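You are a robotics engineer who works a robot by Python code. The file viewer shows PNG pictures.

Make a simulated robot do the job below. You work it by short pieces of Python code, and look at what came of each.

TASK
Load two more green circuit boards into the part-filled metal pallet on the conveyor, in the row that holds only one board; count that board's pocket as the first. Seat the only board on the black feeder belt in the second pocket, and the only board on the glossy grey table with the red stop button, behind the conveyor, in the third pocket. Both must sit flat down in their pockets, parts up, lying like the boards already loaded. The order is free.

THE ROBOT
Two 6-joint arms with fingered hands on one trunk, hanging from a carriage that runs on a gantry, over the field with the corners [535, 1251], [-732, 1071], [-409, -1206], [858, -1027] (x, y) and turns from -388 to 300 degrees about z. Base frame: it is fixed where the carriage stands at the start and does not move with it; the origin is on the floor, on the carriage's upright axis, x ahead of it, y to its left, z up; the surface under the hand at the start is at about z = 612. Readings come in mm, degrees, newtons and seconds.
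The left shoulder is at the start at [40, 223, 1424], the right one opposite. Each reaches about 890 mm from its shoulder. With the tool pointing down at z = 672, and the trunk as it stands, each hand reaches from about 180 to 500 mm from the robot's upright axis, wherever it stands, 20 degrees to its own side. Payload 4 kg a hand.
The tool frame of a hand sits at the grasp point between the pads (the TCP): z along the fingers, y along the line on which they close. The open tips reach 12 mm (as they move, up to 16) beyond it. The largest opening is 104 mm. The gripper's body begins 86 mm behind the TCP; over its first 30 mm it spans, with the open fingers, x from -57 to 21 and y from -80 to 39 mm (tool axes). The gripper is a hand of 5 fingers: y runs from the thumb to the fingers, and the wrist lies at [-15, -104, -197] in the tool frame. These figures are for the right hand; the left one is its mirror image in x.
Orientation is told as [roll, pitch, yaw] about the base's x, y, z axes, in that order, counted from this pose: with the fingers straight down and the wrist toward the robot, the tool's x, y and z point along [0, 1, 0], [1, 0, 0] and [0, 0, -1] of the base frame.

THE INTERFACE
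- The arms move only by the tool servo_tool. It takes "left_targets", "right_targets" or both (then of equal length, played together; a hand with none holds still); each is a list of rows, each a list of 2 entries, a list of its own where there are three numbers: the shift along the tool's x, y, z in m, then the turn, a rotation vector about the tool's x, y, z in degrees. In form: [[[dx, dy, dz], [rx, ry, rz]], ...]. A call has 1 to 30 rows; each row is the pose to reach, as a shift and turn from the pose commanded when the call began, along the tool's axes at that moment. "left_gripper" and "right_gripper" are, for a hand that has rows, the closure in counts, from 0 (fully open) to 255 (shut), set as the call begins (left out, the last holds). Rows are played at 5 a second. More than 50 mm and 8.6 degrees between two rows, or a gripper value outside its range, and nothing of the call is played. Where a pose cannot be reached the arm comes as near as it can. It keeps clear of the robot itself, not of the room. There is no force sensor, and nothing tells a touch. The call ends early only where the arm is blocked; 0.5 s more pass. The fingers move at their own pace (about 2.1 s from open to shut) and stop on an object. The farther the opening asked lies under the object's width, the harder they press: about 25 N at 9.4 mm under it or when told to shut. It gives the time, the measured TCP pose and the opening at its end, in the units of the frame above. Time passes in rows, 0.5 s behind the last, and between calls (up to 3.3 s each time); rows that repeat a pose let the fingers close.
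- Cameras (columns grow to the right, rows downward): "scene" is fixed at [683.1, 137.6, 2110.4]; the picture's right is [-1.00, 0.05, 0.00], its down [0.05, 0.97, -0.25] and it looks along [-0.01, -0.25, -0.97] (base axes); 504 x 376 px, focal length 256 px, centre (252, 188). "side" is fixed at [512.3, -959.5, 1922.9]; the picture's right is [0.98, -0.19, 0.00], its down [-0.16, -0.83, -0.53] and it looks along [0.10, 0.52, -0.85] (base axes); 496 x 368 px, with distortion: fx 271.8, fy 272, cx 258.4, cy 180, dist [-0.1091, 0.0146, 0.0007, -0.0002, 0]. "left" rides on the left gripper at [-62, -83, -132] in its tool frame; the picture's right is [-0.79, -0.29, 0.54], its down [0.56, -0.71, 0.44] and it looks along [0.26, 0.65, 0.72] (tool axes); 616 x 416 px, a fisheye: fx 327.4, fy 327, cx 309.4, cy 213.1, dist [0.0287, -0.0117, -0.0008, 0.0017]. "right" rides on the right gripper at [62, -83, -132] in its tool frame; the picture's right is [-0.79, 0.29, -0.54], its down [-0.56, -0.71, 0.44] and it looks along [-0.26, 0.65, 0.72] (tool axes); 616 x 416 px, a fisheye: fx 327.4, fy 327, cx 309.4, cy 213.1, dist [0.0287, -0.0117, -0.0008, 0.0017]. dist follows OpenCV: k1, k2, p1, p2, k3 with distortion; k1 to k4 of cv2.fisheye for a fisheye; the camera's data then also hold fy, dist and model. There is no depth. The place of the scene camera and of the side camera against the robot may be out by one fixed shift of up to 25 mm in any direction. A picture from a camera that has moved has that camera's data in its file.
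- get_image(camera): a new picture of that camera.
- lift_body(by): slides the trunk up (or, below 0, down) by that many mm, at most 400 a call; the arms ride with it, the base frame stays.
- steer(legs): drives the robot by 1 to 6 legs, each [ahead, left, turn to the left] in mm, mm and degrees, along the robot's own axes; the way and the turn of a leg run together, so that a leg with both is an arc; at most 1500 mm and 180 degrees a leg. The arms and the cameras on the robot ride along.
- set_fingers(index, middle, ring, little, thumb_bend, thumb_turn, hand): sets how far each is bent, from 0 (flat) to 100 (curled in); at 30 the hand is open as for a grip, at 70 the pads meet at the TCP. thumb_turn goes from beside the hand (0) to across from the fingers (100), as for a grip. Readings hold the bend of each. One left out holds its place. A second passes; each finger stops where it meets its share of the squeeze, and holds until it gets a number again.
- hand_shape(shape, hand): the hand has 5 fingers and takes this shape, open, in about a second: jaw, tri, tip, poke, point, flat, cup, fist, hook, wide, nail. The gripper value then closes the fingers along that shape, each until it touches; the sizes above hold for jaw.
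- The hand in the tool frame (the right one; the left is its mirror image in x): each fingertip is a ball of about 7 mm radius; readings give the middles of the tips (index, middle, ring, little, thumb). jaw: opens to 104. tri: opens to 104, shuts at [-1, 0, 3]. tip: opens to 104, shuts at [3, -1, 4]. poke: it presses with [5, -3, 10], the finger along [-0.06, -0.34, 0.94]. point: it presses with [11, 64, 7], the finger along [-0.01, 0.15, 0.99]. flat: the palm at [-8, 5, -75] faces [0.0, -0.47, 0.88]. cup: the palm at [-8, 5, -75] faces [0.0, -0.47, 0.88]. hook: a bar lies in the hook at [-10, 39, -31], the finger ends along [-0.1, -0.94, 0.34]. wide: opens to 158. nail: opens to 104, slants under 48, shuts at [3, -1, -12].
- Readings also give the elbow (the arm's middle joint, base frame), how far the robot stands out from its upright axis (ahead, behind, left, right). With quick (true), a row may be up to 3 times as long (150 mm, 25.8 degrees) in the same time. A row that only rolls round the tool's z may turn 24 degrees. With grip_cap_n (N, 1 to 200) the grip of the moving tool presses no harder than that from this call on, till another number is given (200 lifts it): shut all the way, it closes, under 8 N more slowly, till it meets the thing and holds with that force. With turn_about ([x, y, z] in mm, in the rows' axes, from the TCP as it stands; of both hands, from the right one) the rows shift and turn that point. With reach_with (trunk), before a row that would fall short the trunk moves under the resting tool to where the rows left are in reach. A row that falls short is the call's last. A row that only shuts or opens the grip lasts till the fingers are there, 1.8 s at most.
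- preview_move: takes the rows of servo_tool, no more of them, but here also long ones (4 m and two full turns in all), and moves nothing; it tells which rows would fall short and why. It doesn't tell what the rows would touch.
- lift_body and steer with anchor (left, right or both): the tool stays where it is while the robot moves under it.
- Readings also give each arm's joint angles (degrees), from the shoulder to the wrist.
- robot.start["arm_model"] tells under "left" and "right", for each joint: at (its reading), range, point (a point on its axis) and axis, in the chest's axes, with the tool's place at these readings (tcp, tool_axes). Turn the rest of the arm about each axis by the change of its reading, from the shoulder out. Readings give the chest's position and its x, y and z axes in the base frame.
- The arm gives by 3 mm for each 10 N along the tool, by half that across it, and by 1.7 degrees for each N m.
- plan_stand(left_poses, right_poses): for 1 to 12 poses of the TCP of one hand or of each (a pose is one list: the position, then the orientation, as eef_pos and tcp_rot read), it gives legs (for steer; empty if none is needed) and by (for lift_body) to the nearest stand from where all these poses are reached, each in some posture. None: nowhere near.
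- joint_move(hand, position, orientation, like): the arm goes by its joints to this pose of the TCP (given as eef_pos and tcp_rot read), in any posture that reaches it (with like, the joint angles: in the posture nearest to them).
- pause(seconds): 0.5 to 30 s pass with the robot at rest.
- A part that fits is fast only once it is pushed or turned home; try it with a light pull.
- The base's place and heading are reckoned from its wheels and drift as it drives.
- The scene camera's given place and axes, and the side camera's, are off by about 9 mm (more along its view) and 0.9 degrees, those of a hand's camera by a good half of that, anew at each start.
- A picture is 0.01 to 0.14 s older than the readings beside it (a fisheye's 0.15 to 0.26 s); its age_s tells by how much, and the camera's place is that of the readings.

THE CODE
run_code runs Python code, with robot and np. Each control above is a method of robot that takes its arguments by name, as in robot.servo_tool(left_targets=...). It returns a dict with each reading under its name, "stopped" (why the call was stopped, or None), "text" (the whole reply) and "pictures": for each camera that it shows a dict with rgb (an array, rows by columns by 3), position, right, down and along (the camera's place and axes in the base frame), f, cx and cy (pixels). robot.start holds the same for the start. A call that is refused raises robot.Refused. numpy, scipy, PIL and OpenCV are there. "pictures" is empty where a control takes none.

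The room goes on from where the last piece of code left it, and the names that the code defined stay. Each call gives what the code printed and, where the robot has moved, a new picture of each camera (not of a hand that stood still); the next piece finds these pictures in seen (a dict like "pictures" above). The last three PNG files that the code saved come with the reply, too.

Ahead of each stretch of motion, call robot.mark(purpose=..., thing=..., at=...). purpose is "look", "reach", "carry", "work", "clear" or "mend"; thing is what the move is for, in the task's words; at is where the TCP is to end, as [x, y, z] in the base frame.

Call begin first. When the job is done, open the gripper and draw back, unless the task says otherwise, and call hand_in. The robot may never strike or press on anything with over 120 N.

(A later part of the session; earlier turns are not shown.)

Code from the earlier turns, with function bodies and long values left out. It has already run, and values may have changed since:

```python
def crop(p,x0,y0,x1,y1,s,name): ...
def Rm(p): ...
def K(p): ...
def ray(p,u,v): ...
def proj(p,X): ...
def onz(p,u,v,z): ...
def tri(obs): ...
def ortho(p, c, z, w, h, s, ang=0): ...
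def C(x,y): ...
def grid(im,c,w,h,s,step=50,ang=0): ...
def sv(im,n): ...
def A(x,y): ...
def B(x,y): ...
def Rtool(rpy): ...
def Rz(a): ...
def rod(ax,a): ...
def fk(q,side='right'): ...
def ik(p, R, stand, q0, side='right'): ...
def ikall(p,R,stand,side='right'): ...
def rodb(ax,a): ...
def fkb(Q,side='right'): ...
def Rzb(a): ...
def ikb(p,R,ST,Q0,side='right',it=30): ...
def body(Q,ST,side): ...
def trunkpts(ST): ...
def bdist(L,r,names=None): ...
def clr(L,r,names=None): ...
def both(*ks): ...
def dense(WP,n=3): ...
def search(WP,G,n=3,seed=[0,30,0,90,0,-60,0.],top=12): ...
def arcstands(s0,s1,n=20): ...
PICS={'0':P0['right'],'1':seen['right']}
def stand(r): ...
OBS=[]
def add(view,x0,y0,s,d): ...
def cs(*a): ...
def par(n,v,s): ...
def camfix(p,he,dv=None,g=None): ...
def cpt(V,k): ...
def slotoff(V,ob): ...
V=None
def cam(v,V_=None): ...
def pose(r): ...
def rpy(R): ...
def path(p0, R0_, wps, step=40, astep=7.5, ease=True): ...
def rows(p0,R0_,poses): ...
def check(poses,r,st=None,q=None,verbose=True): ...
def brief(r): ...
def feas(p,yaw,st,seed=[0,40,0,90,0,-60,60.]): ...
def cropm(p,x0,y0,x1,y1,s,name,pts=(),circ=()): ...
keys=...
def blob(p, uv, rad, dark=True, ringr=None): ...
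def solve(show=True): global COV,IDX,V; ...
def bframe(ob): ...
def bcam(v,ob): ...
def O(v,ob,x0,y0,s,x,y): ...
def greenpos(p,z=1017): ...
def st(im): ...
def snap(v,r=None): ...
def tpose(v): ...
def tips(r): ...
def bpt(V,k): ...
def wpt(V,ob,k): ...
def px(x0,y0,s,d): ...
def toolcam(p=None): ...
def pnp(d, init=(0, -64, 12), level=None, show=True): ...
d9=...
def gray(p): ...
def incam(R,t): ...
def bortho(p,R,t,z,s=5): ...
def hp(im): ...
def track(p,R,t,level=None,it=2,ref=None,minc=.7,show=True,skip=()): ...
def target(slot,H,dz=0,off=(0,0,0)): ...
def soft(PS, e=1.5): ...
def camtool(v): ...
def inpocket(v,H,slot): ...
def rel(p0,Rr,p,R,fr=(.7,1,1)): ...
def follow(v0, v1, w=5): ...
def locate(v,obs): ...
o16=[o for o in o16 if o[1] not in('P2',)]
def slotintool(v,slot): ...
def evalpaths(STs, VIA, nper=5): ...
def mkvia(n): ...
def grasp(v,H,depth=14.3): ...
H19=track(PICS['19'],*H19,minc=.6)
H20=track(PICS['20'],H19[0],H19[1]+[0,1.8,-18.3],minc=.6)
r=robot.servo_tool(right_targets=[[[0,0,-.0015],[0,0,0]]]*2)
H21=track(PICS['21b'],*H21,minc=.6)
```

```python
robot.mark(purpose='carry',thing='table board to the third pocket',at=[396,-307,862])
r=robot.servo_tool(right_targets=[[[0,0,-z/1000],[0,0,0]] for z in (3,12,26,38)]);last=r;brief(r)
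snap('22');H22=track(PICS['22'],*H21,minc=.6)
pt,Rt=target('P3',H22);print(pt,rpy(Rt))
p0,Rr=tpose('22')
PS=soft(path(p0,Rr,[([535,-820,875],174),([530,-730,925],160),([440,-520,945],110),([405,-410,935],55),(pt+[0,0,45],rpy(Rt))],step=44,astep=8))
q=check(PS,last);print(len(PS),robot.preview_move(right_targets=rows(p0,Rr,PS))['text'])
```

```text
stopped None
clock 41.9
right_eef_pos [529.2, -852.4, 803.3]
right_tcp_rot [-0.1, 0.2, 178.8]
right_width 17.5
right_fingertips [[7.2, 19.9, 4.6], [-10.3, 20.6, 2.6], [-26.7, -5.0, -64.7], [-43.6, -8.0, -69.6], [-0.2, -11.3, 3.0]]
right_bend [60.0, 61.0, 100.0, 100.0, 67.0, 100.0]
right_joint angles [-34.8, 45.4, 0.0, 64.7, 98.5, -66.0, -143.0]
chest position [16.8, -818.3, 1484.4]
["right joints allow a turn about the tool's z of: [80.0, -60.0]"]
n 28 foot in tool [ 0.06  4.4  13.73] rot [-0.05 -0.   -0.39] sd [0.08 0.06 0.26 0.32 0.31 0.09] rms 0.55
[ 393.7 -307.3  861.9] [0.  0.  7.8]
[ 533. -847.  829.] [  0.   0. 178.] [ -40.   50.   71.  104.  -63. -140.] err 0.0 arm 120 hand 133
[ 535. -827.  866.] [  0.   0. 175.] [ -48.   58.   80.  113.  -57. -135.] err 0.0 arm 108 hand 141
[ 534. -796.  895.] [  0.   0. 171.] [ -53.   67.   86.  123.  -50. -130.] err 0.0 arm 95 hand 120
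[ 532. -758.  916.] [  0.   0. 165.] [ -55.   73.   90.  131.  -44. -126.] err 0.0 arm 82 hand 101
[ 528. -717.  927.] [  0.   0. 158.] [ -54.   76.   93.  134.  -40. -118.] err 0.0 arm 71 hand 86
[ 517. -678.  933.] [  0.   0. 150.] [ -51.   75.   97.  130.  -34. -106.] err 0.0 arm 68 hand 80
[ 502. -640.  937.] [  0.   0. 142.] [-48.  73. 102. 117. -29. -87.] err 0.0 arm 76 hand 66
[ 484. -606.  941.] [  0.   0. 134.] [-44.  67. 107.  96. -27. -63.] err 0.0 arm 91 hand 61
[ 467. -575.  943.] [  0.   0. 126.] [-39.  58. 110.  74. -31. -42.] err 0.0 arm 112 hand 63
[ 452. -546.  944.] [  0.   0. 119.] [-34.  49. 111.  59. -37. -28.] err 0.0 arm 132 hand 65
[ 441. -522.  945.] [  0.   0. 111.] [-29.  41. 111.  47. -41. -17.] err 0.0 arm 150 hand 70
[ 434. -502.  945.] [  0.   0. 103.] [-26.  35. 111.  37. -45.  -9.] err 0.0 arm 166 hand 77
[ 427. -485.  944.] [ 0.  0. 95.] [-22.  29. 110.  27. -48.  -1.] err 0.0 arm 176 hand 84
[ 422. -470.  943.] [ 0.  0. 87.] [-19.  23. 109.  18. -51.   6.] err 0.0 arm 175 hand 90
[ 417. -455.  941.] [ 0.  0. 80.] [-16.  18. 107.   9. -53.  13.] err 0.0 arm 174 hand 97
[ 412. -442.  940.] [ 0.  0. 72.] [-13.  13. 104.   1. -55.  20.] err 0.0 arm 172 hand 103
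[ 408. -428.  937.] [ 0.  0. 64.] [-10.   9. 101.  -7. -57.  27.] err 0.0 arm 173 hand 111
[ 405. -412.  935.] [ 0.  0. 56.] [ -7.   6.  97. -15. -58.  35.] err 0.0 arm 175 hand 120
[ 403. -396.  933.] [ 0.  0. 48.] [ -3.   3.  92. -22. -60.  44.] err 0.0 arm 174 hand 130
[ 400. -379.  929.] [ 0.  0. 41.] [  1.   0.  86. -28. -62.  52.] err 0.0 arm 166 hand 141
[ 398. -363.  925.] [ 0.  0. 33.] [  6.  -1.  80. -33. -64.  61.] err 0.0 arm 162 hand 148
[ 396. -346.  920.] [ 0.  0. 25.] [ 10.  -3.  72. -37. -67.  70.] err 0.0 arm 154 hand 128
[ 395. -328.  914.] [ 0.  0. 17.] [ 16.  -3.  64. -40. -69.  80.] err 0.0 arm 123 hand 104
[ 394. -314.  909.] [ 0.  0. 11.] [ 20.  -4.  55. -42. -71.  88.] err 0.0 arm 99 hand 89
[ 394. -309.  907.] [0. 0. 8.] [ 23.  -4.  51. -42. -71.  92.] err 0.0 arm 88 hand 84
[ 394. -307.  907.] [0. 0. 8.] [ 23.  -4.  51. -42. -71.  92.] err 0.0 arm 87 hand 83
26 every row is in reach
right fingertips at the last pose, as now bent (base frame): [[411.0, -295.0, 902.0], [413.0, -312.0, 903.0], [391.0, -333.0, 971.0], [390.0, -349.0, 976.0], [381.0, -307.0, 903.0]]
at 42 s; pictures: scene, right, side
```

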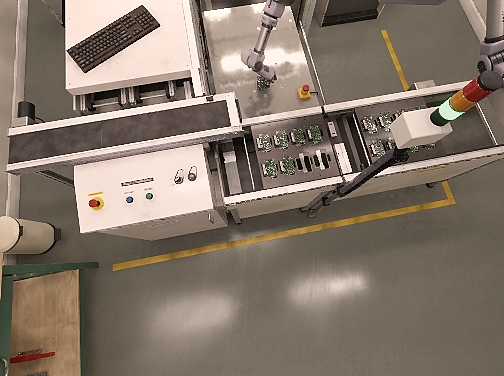

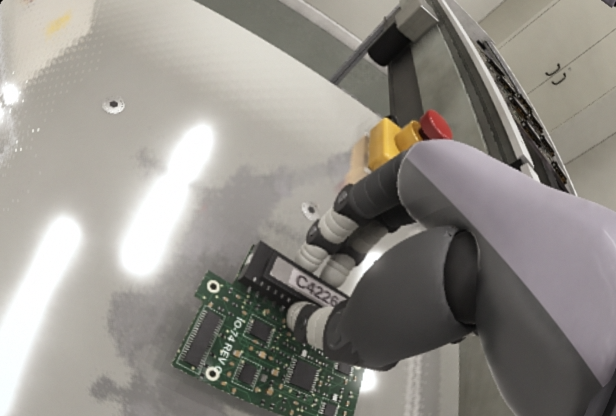

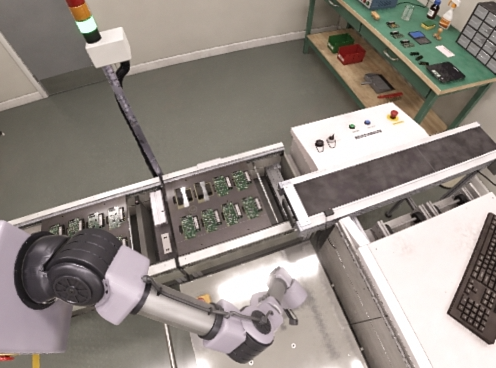

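```python
r=robot.servo_tool(right_targets=rows(p0,Rr,PS));last=r;brief(r)
snap('23');print(tpose('23')[0],rpy(tpose('23')[1]));H23=track(PICS['23'],*H22,minc=.6)
keys2=keys+[('A2',k) for k in ('H1','H2','H3','H4','L1','L2','L3','L4')]+[('PA1','C1'),('PA1','C2'),('PA1','C3'),('F','He')]
pr=proj(camfix(PICS['23'],V['he']),[wpt(V,*k) for k in keys2])
cropm(PICS['23'],120,90,340,300,6,'a.png',pts=pr)
cropm(PICS['23'],0,260,260,416,5,'b.png',pts=pr)
cropm(PICS['23'],340,280,520,416,7,'c.png',pts=pr)
```

```text
stopped None
clock 47.4
right_eef_pos [392.0, -306.2, 907.6]
right_tcp_rot [0.2, 0.1, 8.0]
right_width 17.5
right_fingertips [[7.2, 19.9, 4.6], [-10.3, 20.6, 2.6], [-26.5, -4.5, -65.6], [-43.0, -6.3, -71.3], [0.6, -10.3, 2.0]]
right_bend [60.0, 61.0, 100.0, 100.0, 65.0, 100.0]
right_joint angles [23.7, -4.1, 0.0, 50.1, -42.6, -70.9, 92.0]
chest position [16.9, -818.2, 1484.4]
["right joints allow a turn about the tool's z of: [30.0, -150.0]"]
[ 393.7 -306.3  906.7] [0.2 0.1 8. ]
n 28 foot in tool [-0.27  4.18 14.19] rot [ 1.02 -0.24 -1.05] sd [0.08 0.06 0.24 0.29 0.3  0.09] rms 0.38
at 47 s; pictures: scene, right, side, a.png, b.png, c.png
```

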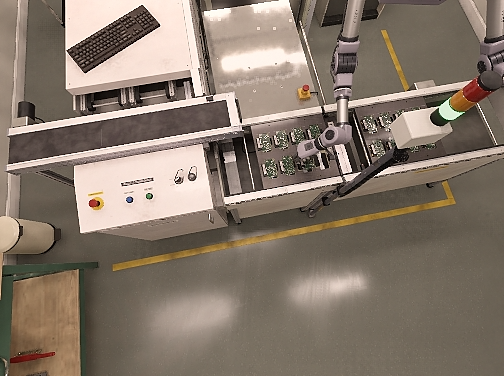

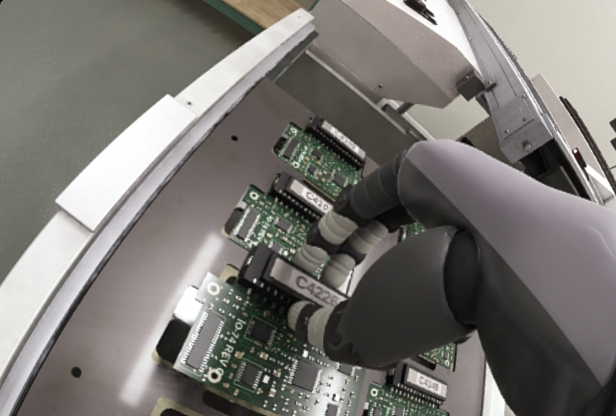

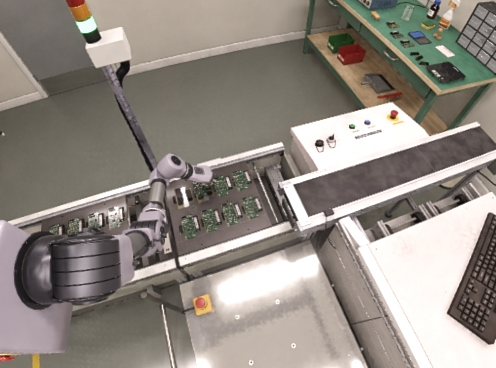

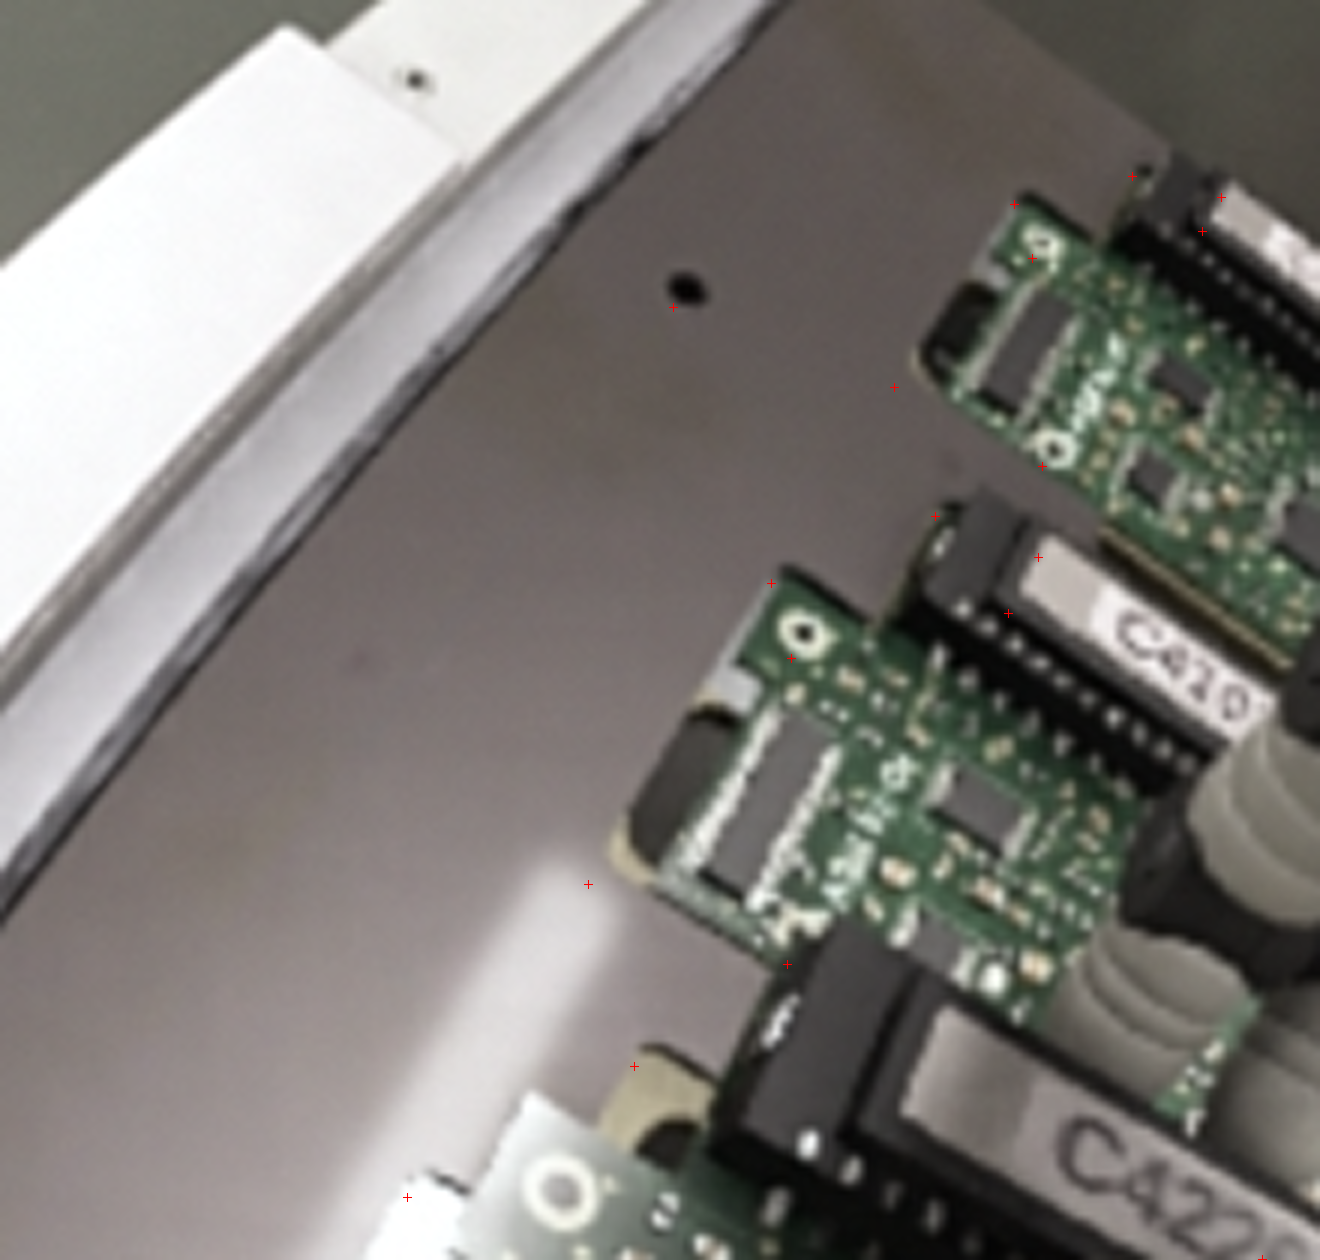

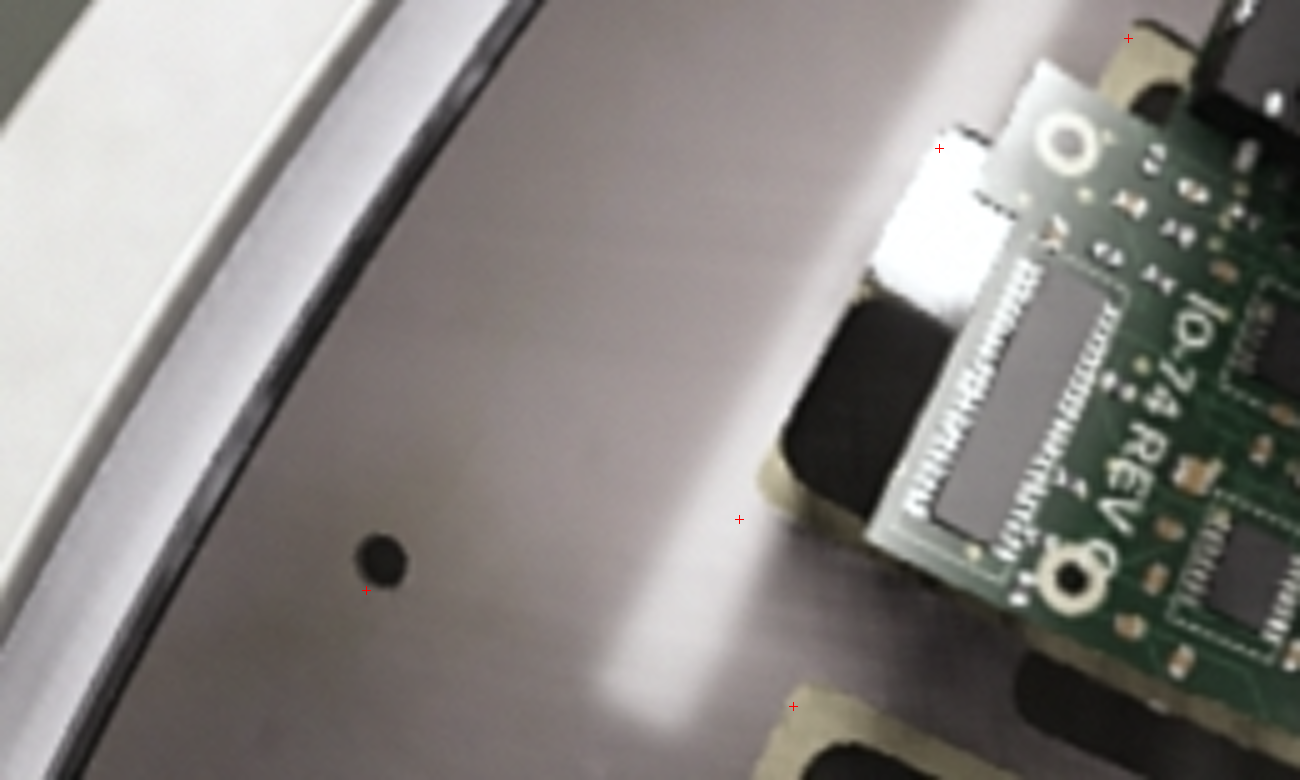

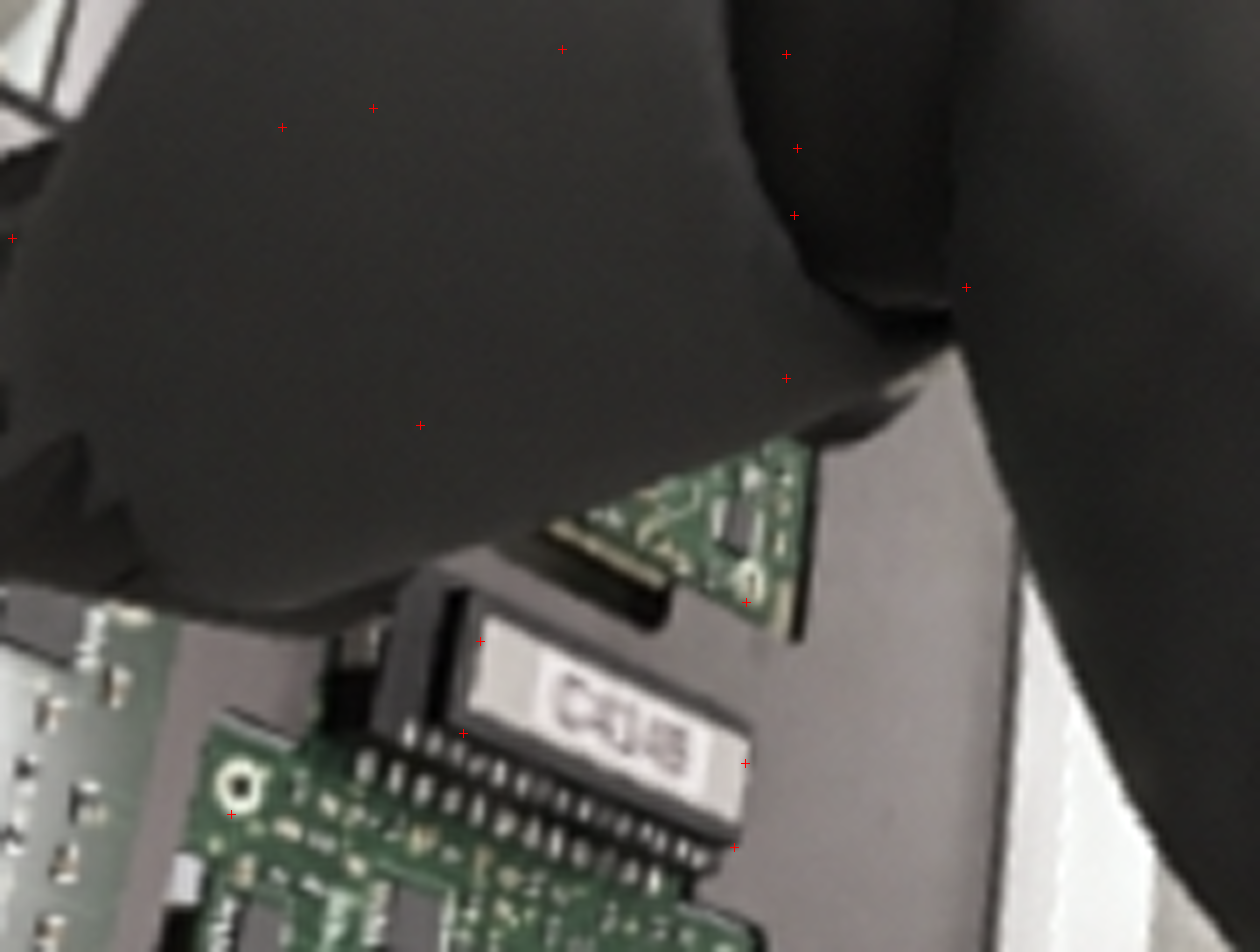

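```python
par('A2',[0,0,0],[1,1,.5]);par('v23',[0]*6,[4,4,3,.6,.6,.6]);par('v16',[0]*6,[3,3,3,.5,.5,.5])
add('23',120,90,6,{'F':dict(Hb=(687,289)),'A1':dict(H2=(1041,243),H1=(1054,448),L1=(1210,216),L2=(1231,183)),'A2':dict(H2=(804,633),L1=(1021,589),L2=(1052,534)),'PA1':dict(C1=(907,367),C2=(1024,188)),'P2':dict(C1=(603,862),C2=(784,562),C3=(948,498)),'P3':dict(C3=(649,1039))})
add('23',0,260,5,{'F':dict(Ha=(382,561)),'P3':dict(C1=(750,488),C2=(952,119)),'P4':dict(C3=(802,677))})
add('23',340,280,7,{'B3':dict(H2=(240,787),L1=(467,708),L2=(485,614),L3=(738,825),L4=(750,739))})
OBS+=o16
add('16',110,176,5,{'A2':dict(H1=(369,1005),H4=(981,991),L1=(596,633),L2=(636,557),K1=(740,1025),K2=(742,938))})
solve(['he','pal','pitch','v23','v16','A2','A1'])
REF=(PICS['9'],)+pnp(d9,level=.1);H23=track(PICS['23'],*H23,minc=.6);inpocket('23',H23,'P3')
pt,Rt=target('P3',H23);p0,Rr=camtool('23');print(pt,rpy(Rt),p0,rpy(Rr))
PS=soft(path(p0,Rr,[(pt+[0,0,7.5],rpy(Rt))],step=20),e=1)
r=robot.servo_tool(right_targets=rows(p0,Rr,PS));last=r;brief(r)
snap('24');H24=track(PICS['24'],*H23,minc=.6)
pr=proj(camfix(PICS['24'],V['he'],V['v23']),[wpt(V,*k) for k in keys2])
cropm(PICS['24'],120,70,360,300,6,'a.png',pts=pr)
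cropm(PICS['24'],0,260,260,416,5,'b.png',pts=pr)
cropm(PICS['24'],340,280,520,416,7,'c.png',pts=pr)
```

```text
rms 0.29 [(('1', 'B4', 'L4'), array([ 0.4, -1.4])), (('1', 'P4', 'C5'), array([ 0.4, -1.5])), (('16', 'PA1', 'C2'), array([ 1. , -0.1])), (('2', 'B2', 'L2'), array([-0.1,  1. ]))]
tips [ 0.6 -0.6 -0.3  0.1  0.4 -0.4  0.3  0.1 -0.4 -0.2  0.5  0.5 -0.7 -0.1
 -0.9 -0.3]
he [-1.47 -8.1   2.05  0.19  0.32 -0.2 ] +- [0.58 0.81 1.76 0.17 0.14 0.21]
pal [ 426.98 -305.52  849.54    8.2 ] +- [1.27 1.06 1.28 0.28]
pitch [  92.53   -0.32 -149.3 ] +- [0.48 0.46 0.87]
A1 [-0.06 -0.01 -0.19] +- [0.38 0.37 0.18]
A2 [0.4  0.04 0.27] +- [0.41 0.4  0.21]
v23 [-2.76 -0.71 -0.06 -0.06  0.2   0.12] +- [1.11 1.14 0.72 0.12 0.15 0.11]
v16 [ 0.5  -0.18 -2.32  0.09 -0.02 -0.11] +- [1.16 1.08 0.74 0.12 0.21 0.12]
connector foot in tool [ 0.6  2.6 13.4] rot [-0.   0.   0.7] sd [0.1 0.1 0.3 0.1 0.1 0.1] rms 0.17149999999999999
n 28 foot in tool [-0.24  4.19 14.16] rot [ 1.02 -0.24 -1.04] sd [0.08 0.06 0.24 0.29 0.3  0.09] rms 0.38
board in pocket: centre off [-3.39  0.1  44.62] rpy [-0.08  1.36  0.98]
[ 393.8 -307.   862.3] [ 0.2 -1.   7.2] [ 390.6 -306.9  906.4] [0.1 0.3 8.1]
stopped None
clock 48.6
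right_eef_pos [394.4, -306.8, 870.6]
right_tcp_rot [0.0, -1.2, 7.3]
right_width 17.5
right_fingertips [[7.2, 19.9, 4.6], [-10.3, 20.6, 2.6], [-26.5, -4.5, -65.6], [-43.0, -6.3, -71.3], [-0.9, -9.8, 2.0]]
right_bend [60.0, 61.0, 100.0, 100.0, 65.0, 100.0]
right_joint angles [26.9, -3.8, 0.0, 36.7, -46.4, -64.2, 100.7]
chest position [16.9, -818.2, 1484.4]
["right joints allow a turn about the tool's z of: [20.0, -140.0]"]
n 28 foot in tool [ 0.11  4.03 14.07] rot [ 1.44 -0.41  0.32] sd [0.08 0.06 0.25 0.29 0.28 0.09] rms 0.38
at 49 s; pictures: scene, right, side, a.png, b.png, c.png
```

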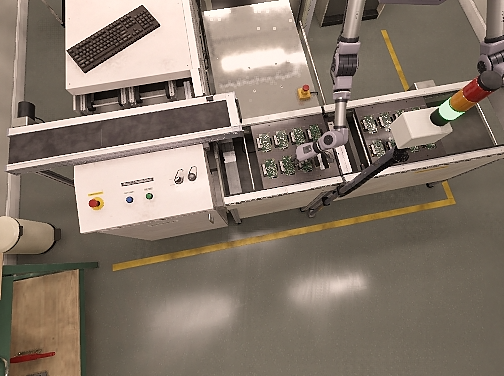

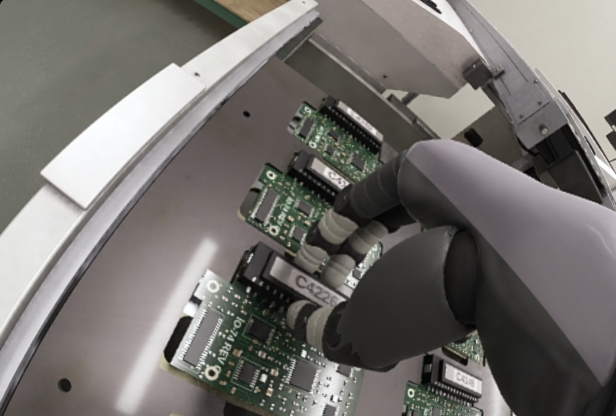

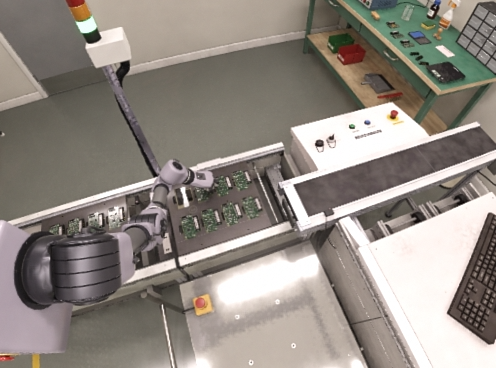

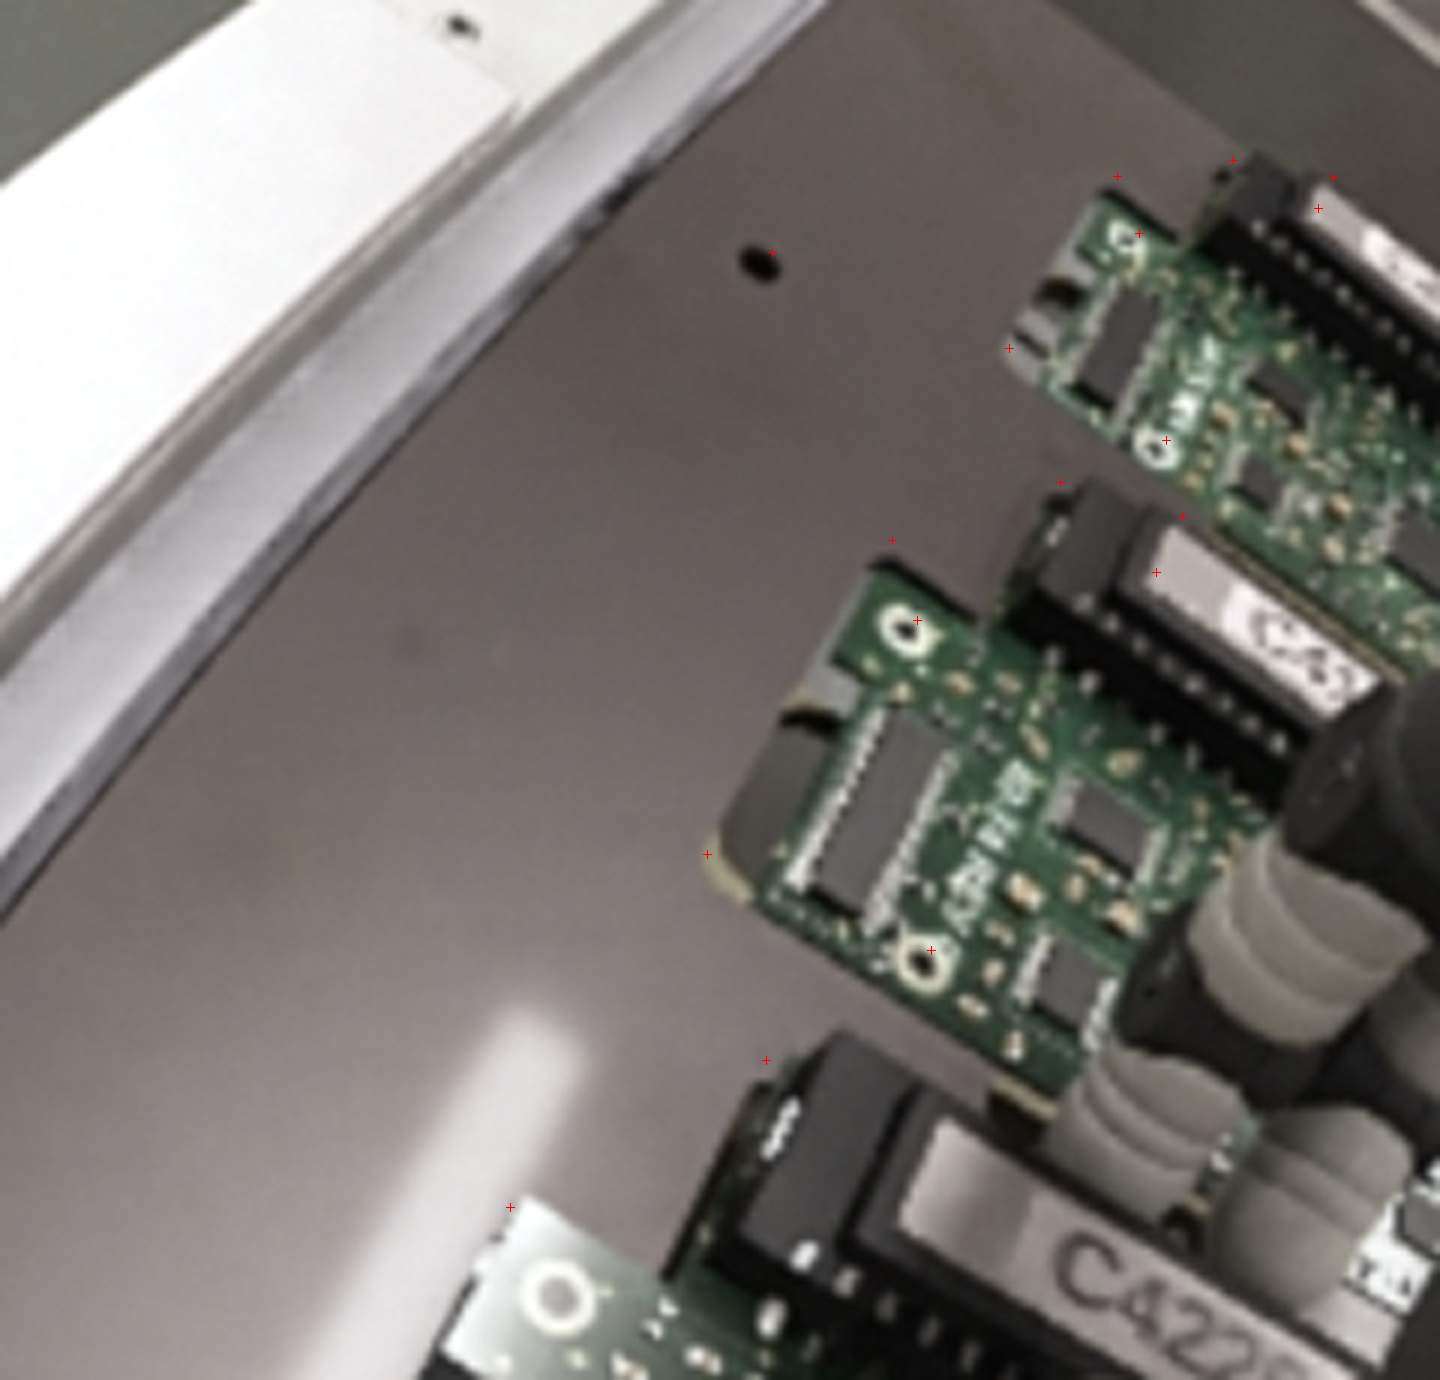

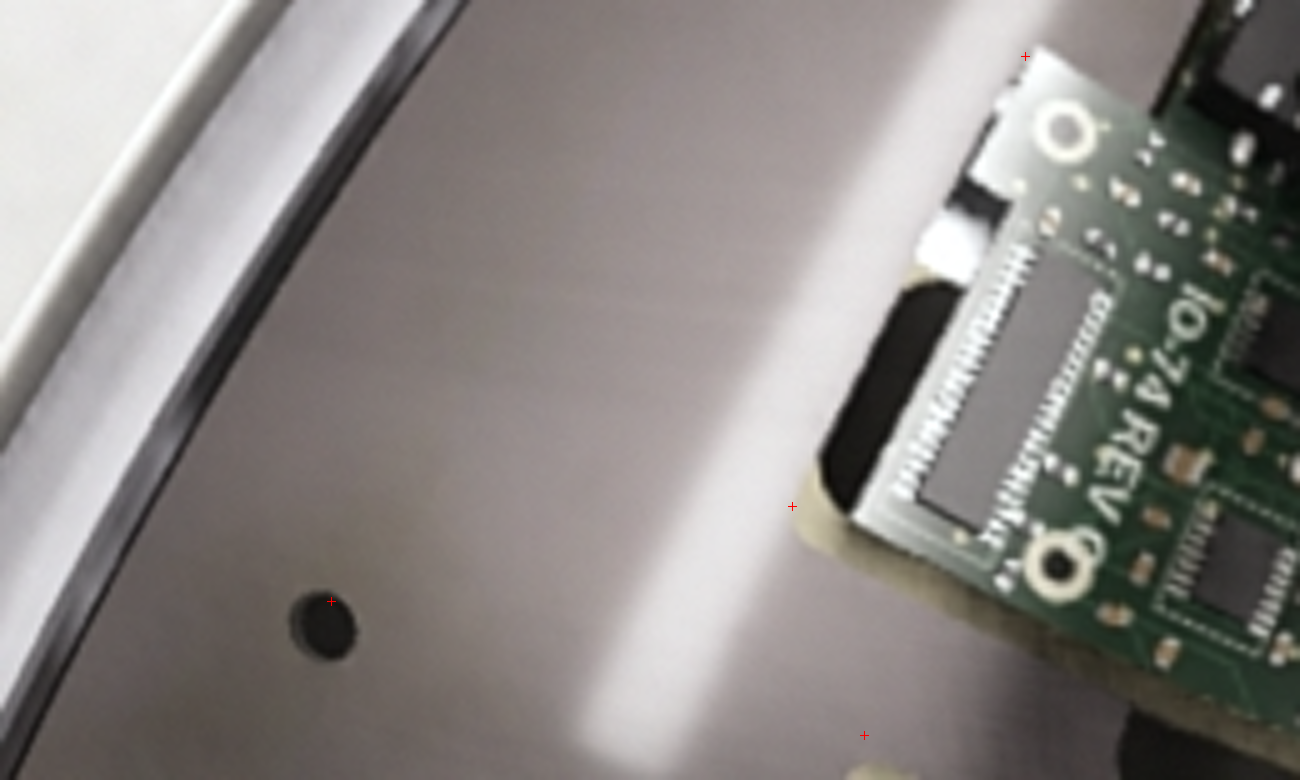

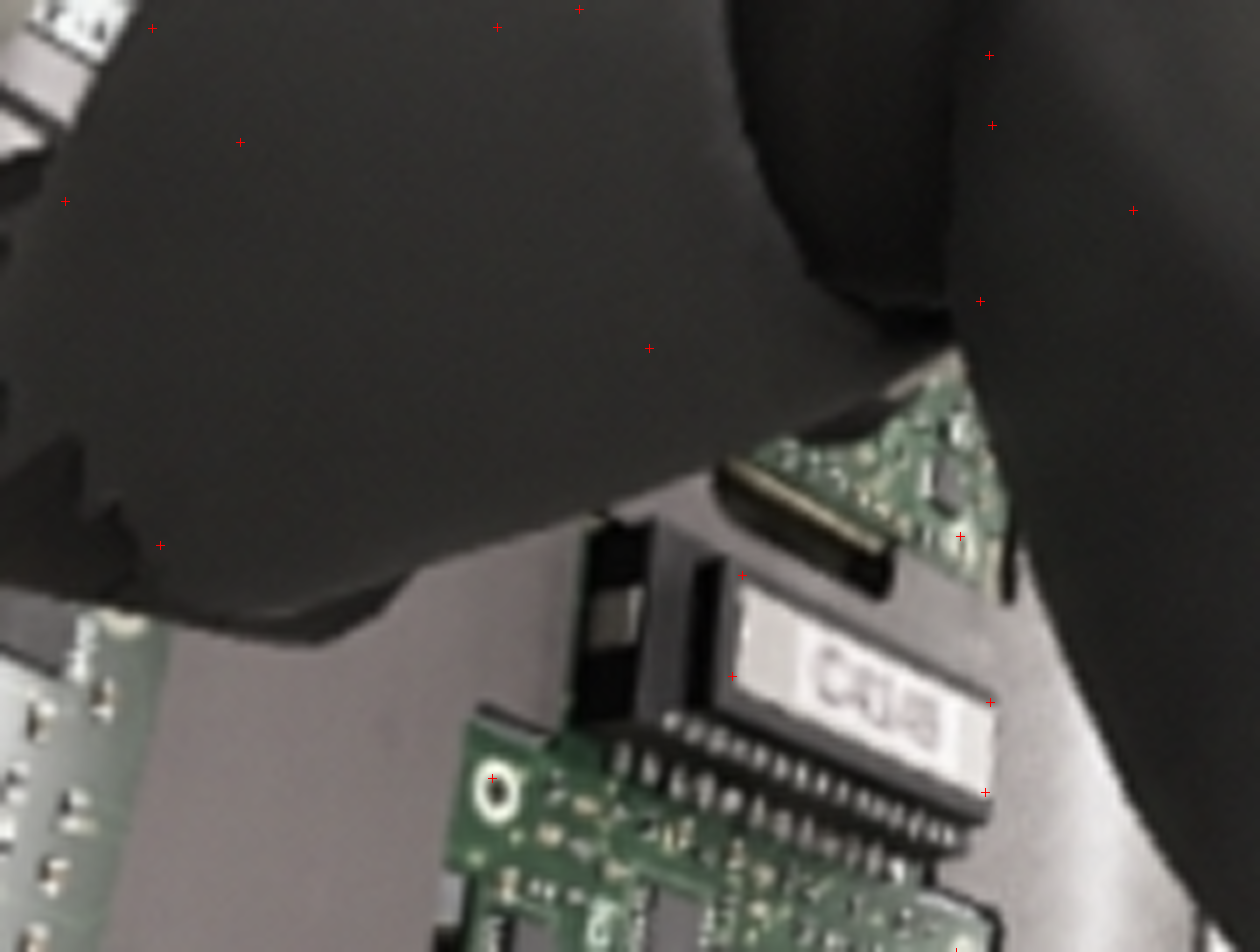

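```python
par('v24',[0]*6,[4,4,3,.6,.6,.6])
add('24',120,70,6,{'F':dict(Hb=(760,264)),'A1':dict(H2=(1126,241),H1=(1155,449),L1=(1303,217),L2=(1319,183)),'A2':dict(H2=(906,630),H1=(923,963),L1=(1143,581),L2=(1171,524)),'P2':dict(C1=(698,871),C2=(881,550)),'PA1':dict(C2=(1104,183))})
add('24',0,260,5,{'F':dict(Ha=(324,626)),'P3':dict(C1=(787,531))})
add('24',340,280,7,{'B3':dict(H2=(496,791),L1=(734,683),L2=(744,582),L3=(989,800),L4=(995,709))})
solve(['v24','A2','A1','pal'])
H24=track(PICS['24'],*H24,minc=.6);inpocket('24',H24,'P3')
pt,Rt=target('P3',H24);p0,Rr=camtool('24');print(pt,rpy(Rt),p0,rpy(Rr))
```

```text
rms 0.29 [(('1', 'B4', 'L4'), array([ 0.4, -1.4])), (('1', 'P4', 'C5'), array([ 0.4, -1.5])), (('16', 'PA1', 'C2'), array([ 1.1, -0.1])), (('2', 'B2', 'L2'), array([-0.1,  1.1]))]
tips [ 0.6 -0.6 -0.3  0.   0.4 -0.4  0.3  0.1 -0.4 -0.2  0.5  0.5 -0.7 -0.1
 -0.9 -0.3]
pal [ 427.07 -305.56  849.65    8.19] +- [1.24 1.02 1.26 0.28]
A1 [-0.07 -0.02 -0.18] +- [0.38 0.37 0.17]
A2 [0.45 0.11 0.25] +- [0.4  0.39 0.19]
v24 [-1.68 -0.37 -0.82  0.1  -0.25 -0.19] +- [1.04 1.08 0.76 0.11 0.14 0.11]
n 28 foot in tool [ 0.11  4.03 14.09] rot [ 1.44 -0.41  0.32] sd [0.08 0.06 0.25 0.29 0.28 0.09] rms 0.38
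board in pocket: centre off [0.41 1.66 7.58] rpy [-0.31 -0.03 -1.43]
[ 394.  -307.5  862.3] [ 0.4 -1.4  8.5] [ 394.4 -306.3  869.9] [ 0.1 -1.5  7.1]
at 49 s; pictures: none, as the robot has not moved
```

```python
a=rpy(Rt);a[2]-=.25
r=robot.servo_tool(right_targets=rel(p0,Rr,pt+[0,0,4.3],Rtool(a),(.9,1)));last=r;brief(r)
snap('25');o=follow('24','25');locate('25',o)
H25=track(PICS['25'],*H24,minc=.6);inpocket('25',H25,'P3')
cropm(PICS['25'],130,196,370,416,6,'a.png',pts=[x[3:] for x in o])
```

```text
stopped None
clock 49.5
right_eef_pos [394.2, -307.5, 866.3]
right_tcp_rot [0.6, -1.2, 8.0]
right_width 17.5
right_fingertips [[6.6, 19.1, 3.9], [-10.3, 20.6, 2.6], [-26.5, -4.5, -65.6], [-43.0, -6.3, -71.3], [-0.9, -9.8, 2.0]]
right_bend [60.0, 61.0, 100.0, 100.0, 65.0, 100.0]
right_joint angles [26.3, -3.7, 0.0, 36.8, -46.8, -63.0, 100.7]
chest position [16.9, -818.2, 1484.4]
["right joints allow a turn about the tool's z of: [20.0, -140.0]"]
view 25 n 18 [-0.5   0.86 -1.1  -0.1  -0.18 -0.09] rms 0.25 []
n 28 foot in tool [-0.14  3.96 13.95] rot [ 1.3  -0.51 -0.61] sd [0.08 0.06 0.24 0.29 0.27 0.09] rms 0.54
board in pocket: centre off [0.   0.54 3.98] rpy [-0.07 -0.05  0.32]
at 49 s; pictures: scene, right, side, a.png
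```

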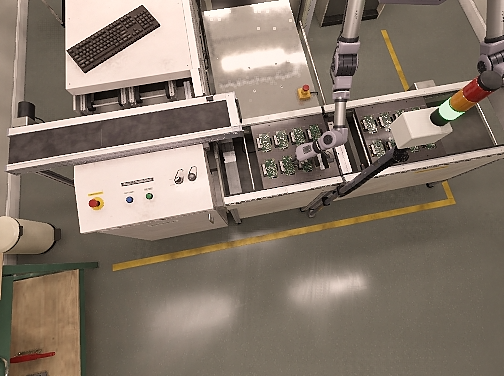

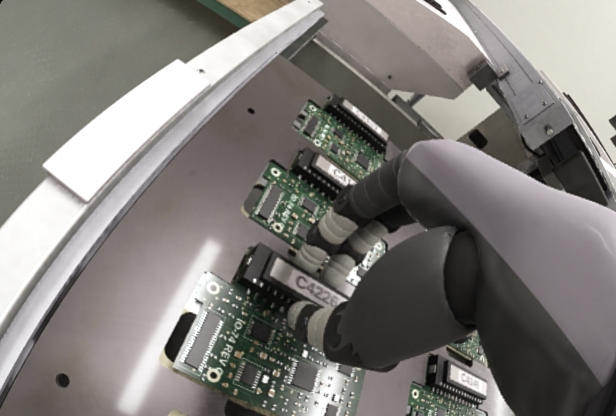

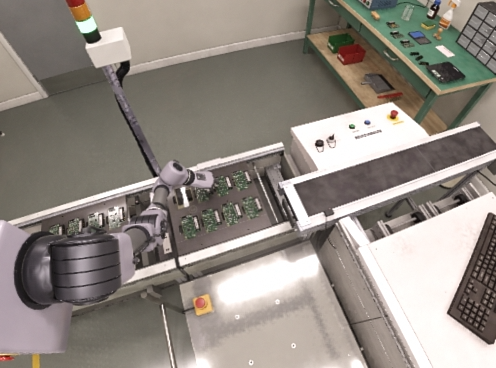

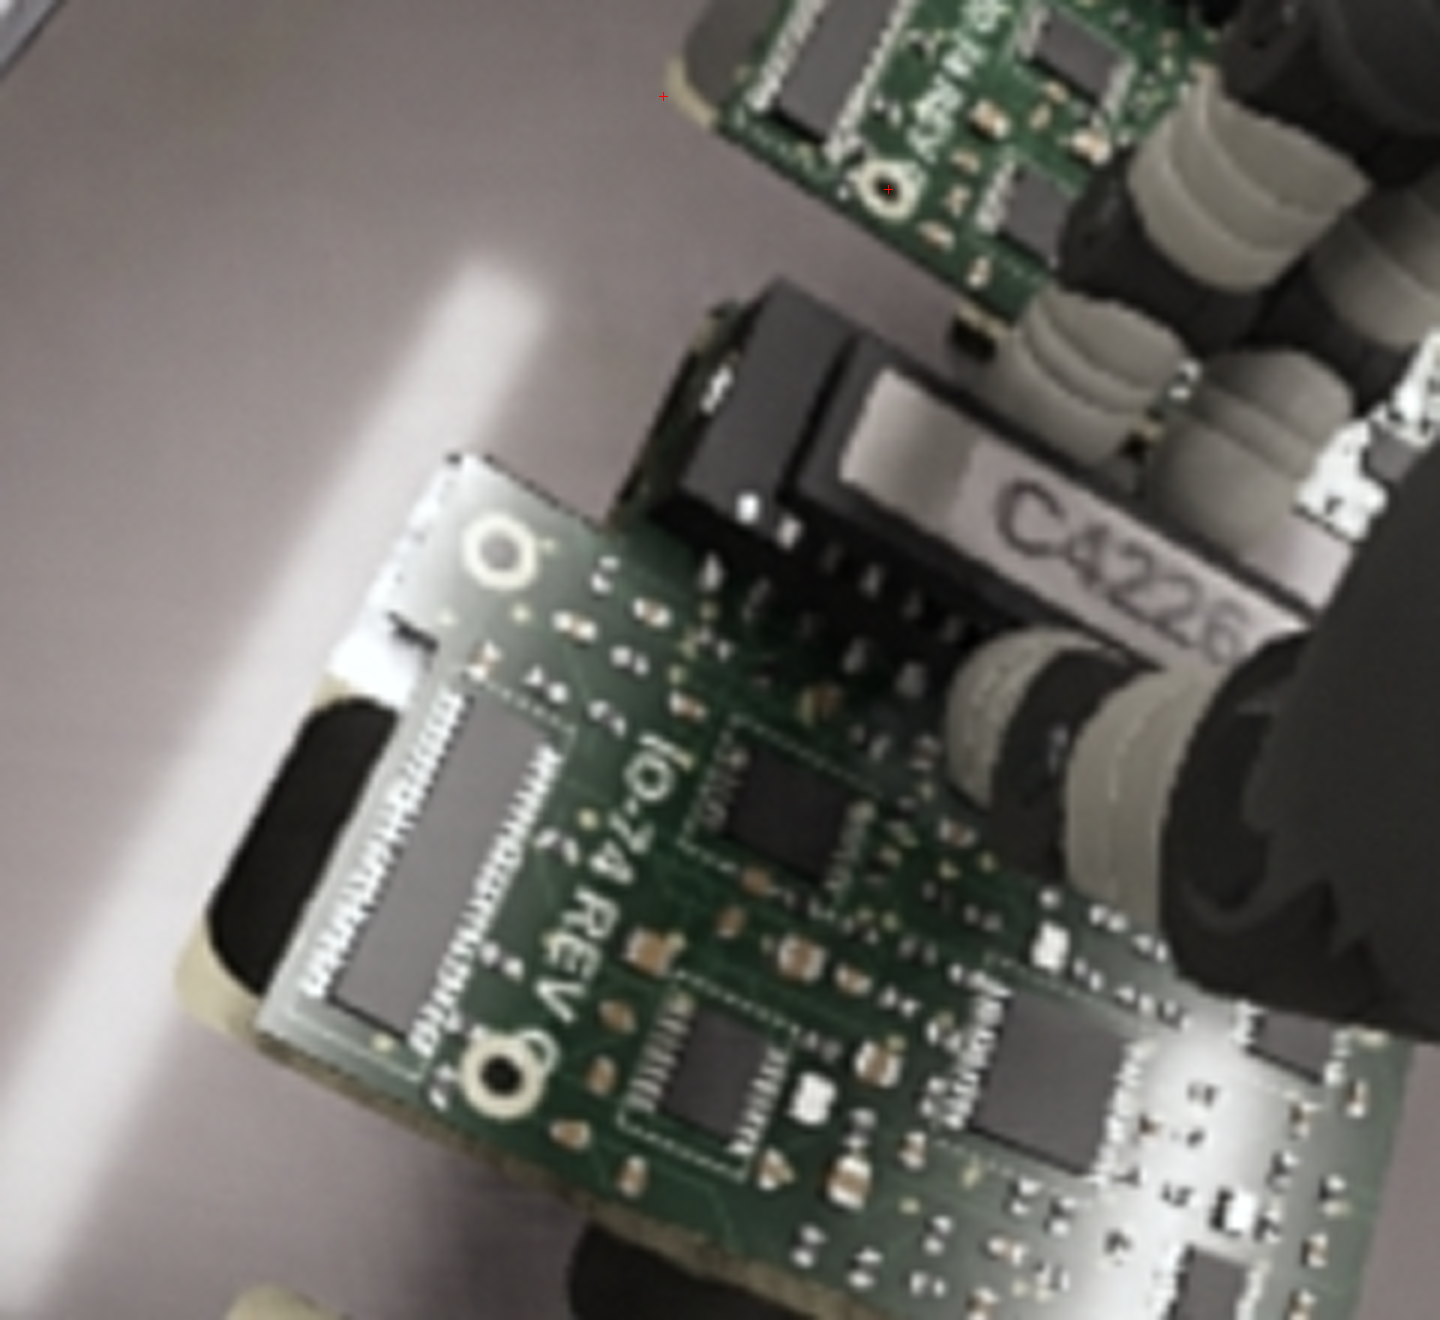

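```python
r=robot.servo_tool(right_targets=[[[-.0005,-.0002,z/1000],[0,0,0]] for z in (1.5,3.5,4.5)]);last=r;brief(r)
snap('26');o=follow('24','26');locate('26',o)
H26=track(PICS['26'],*H25,minc=.6);inpocket('26',H26,'P3')
cropm(PICS['26'],130,196,370,416,6,'a.png',pts=[x[3:] for x in o])
```

```text
stopped None
clock 50.2
right_eef_pos [394.3, -307.6, 862.9]
right_tcp_rot [0.6, -1.3, 8.0]
right_width 17.5
right_fingertips [[6.6, 19.1, 3.9], [-10.3, 20.6, 2.6], [-26.5, -4.5, -65.6], [-43.0, -6.3, -71.3], [-0.9, -9.8, 2.0]]
right_bend [60.0, 61.0, 100.0, 100.0, 65.0, 100.0]
right_joint angles [27.1, -3.6, 0.0, 34.5, -47.3, -62.0, 101.9]
chest position [17.0, -818.2, 1484.5]
["right joints allow a turn about the tool's z of: [20.0, -140.0]"]
view 26 n 14 [-0.78  0.28 -0.63 -0.05 -0.08 -0.31] rms 2.81 [(('A2', 'H2'), array([  7.7, -12.3])), (('F', 'Ha'), array([0.2, 1.2])), (('P3', 'C1'), array([-1.8, -2.3]))]
n 28 foot in tool [-0.16  3.95 13.89] rot [ 1.23 -0.59 -0.73] sd [0.07 0.06 0.23 0.28 0.27 0.08] rms 0.38
board in pocket: centre off [0.08 0.97 0.47] rpy [-0.11 -0.08  0.35]
at 50 s; pictures: scene, right, side, a.png
```

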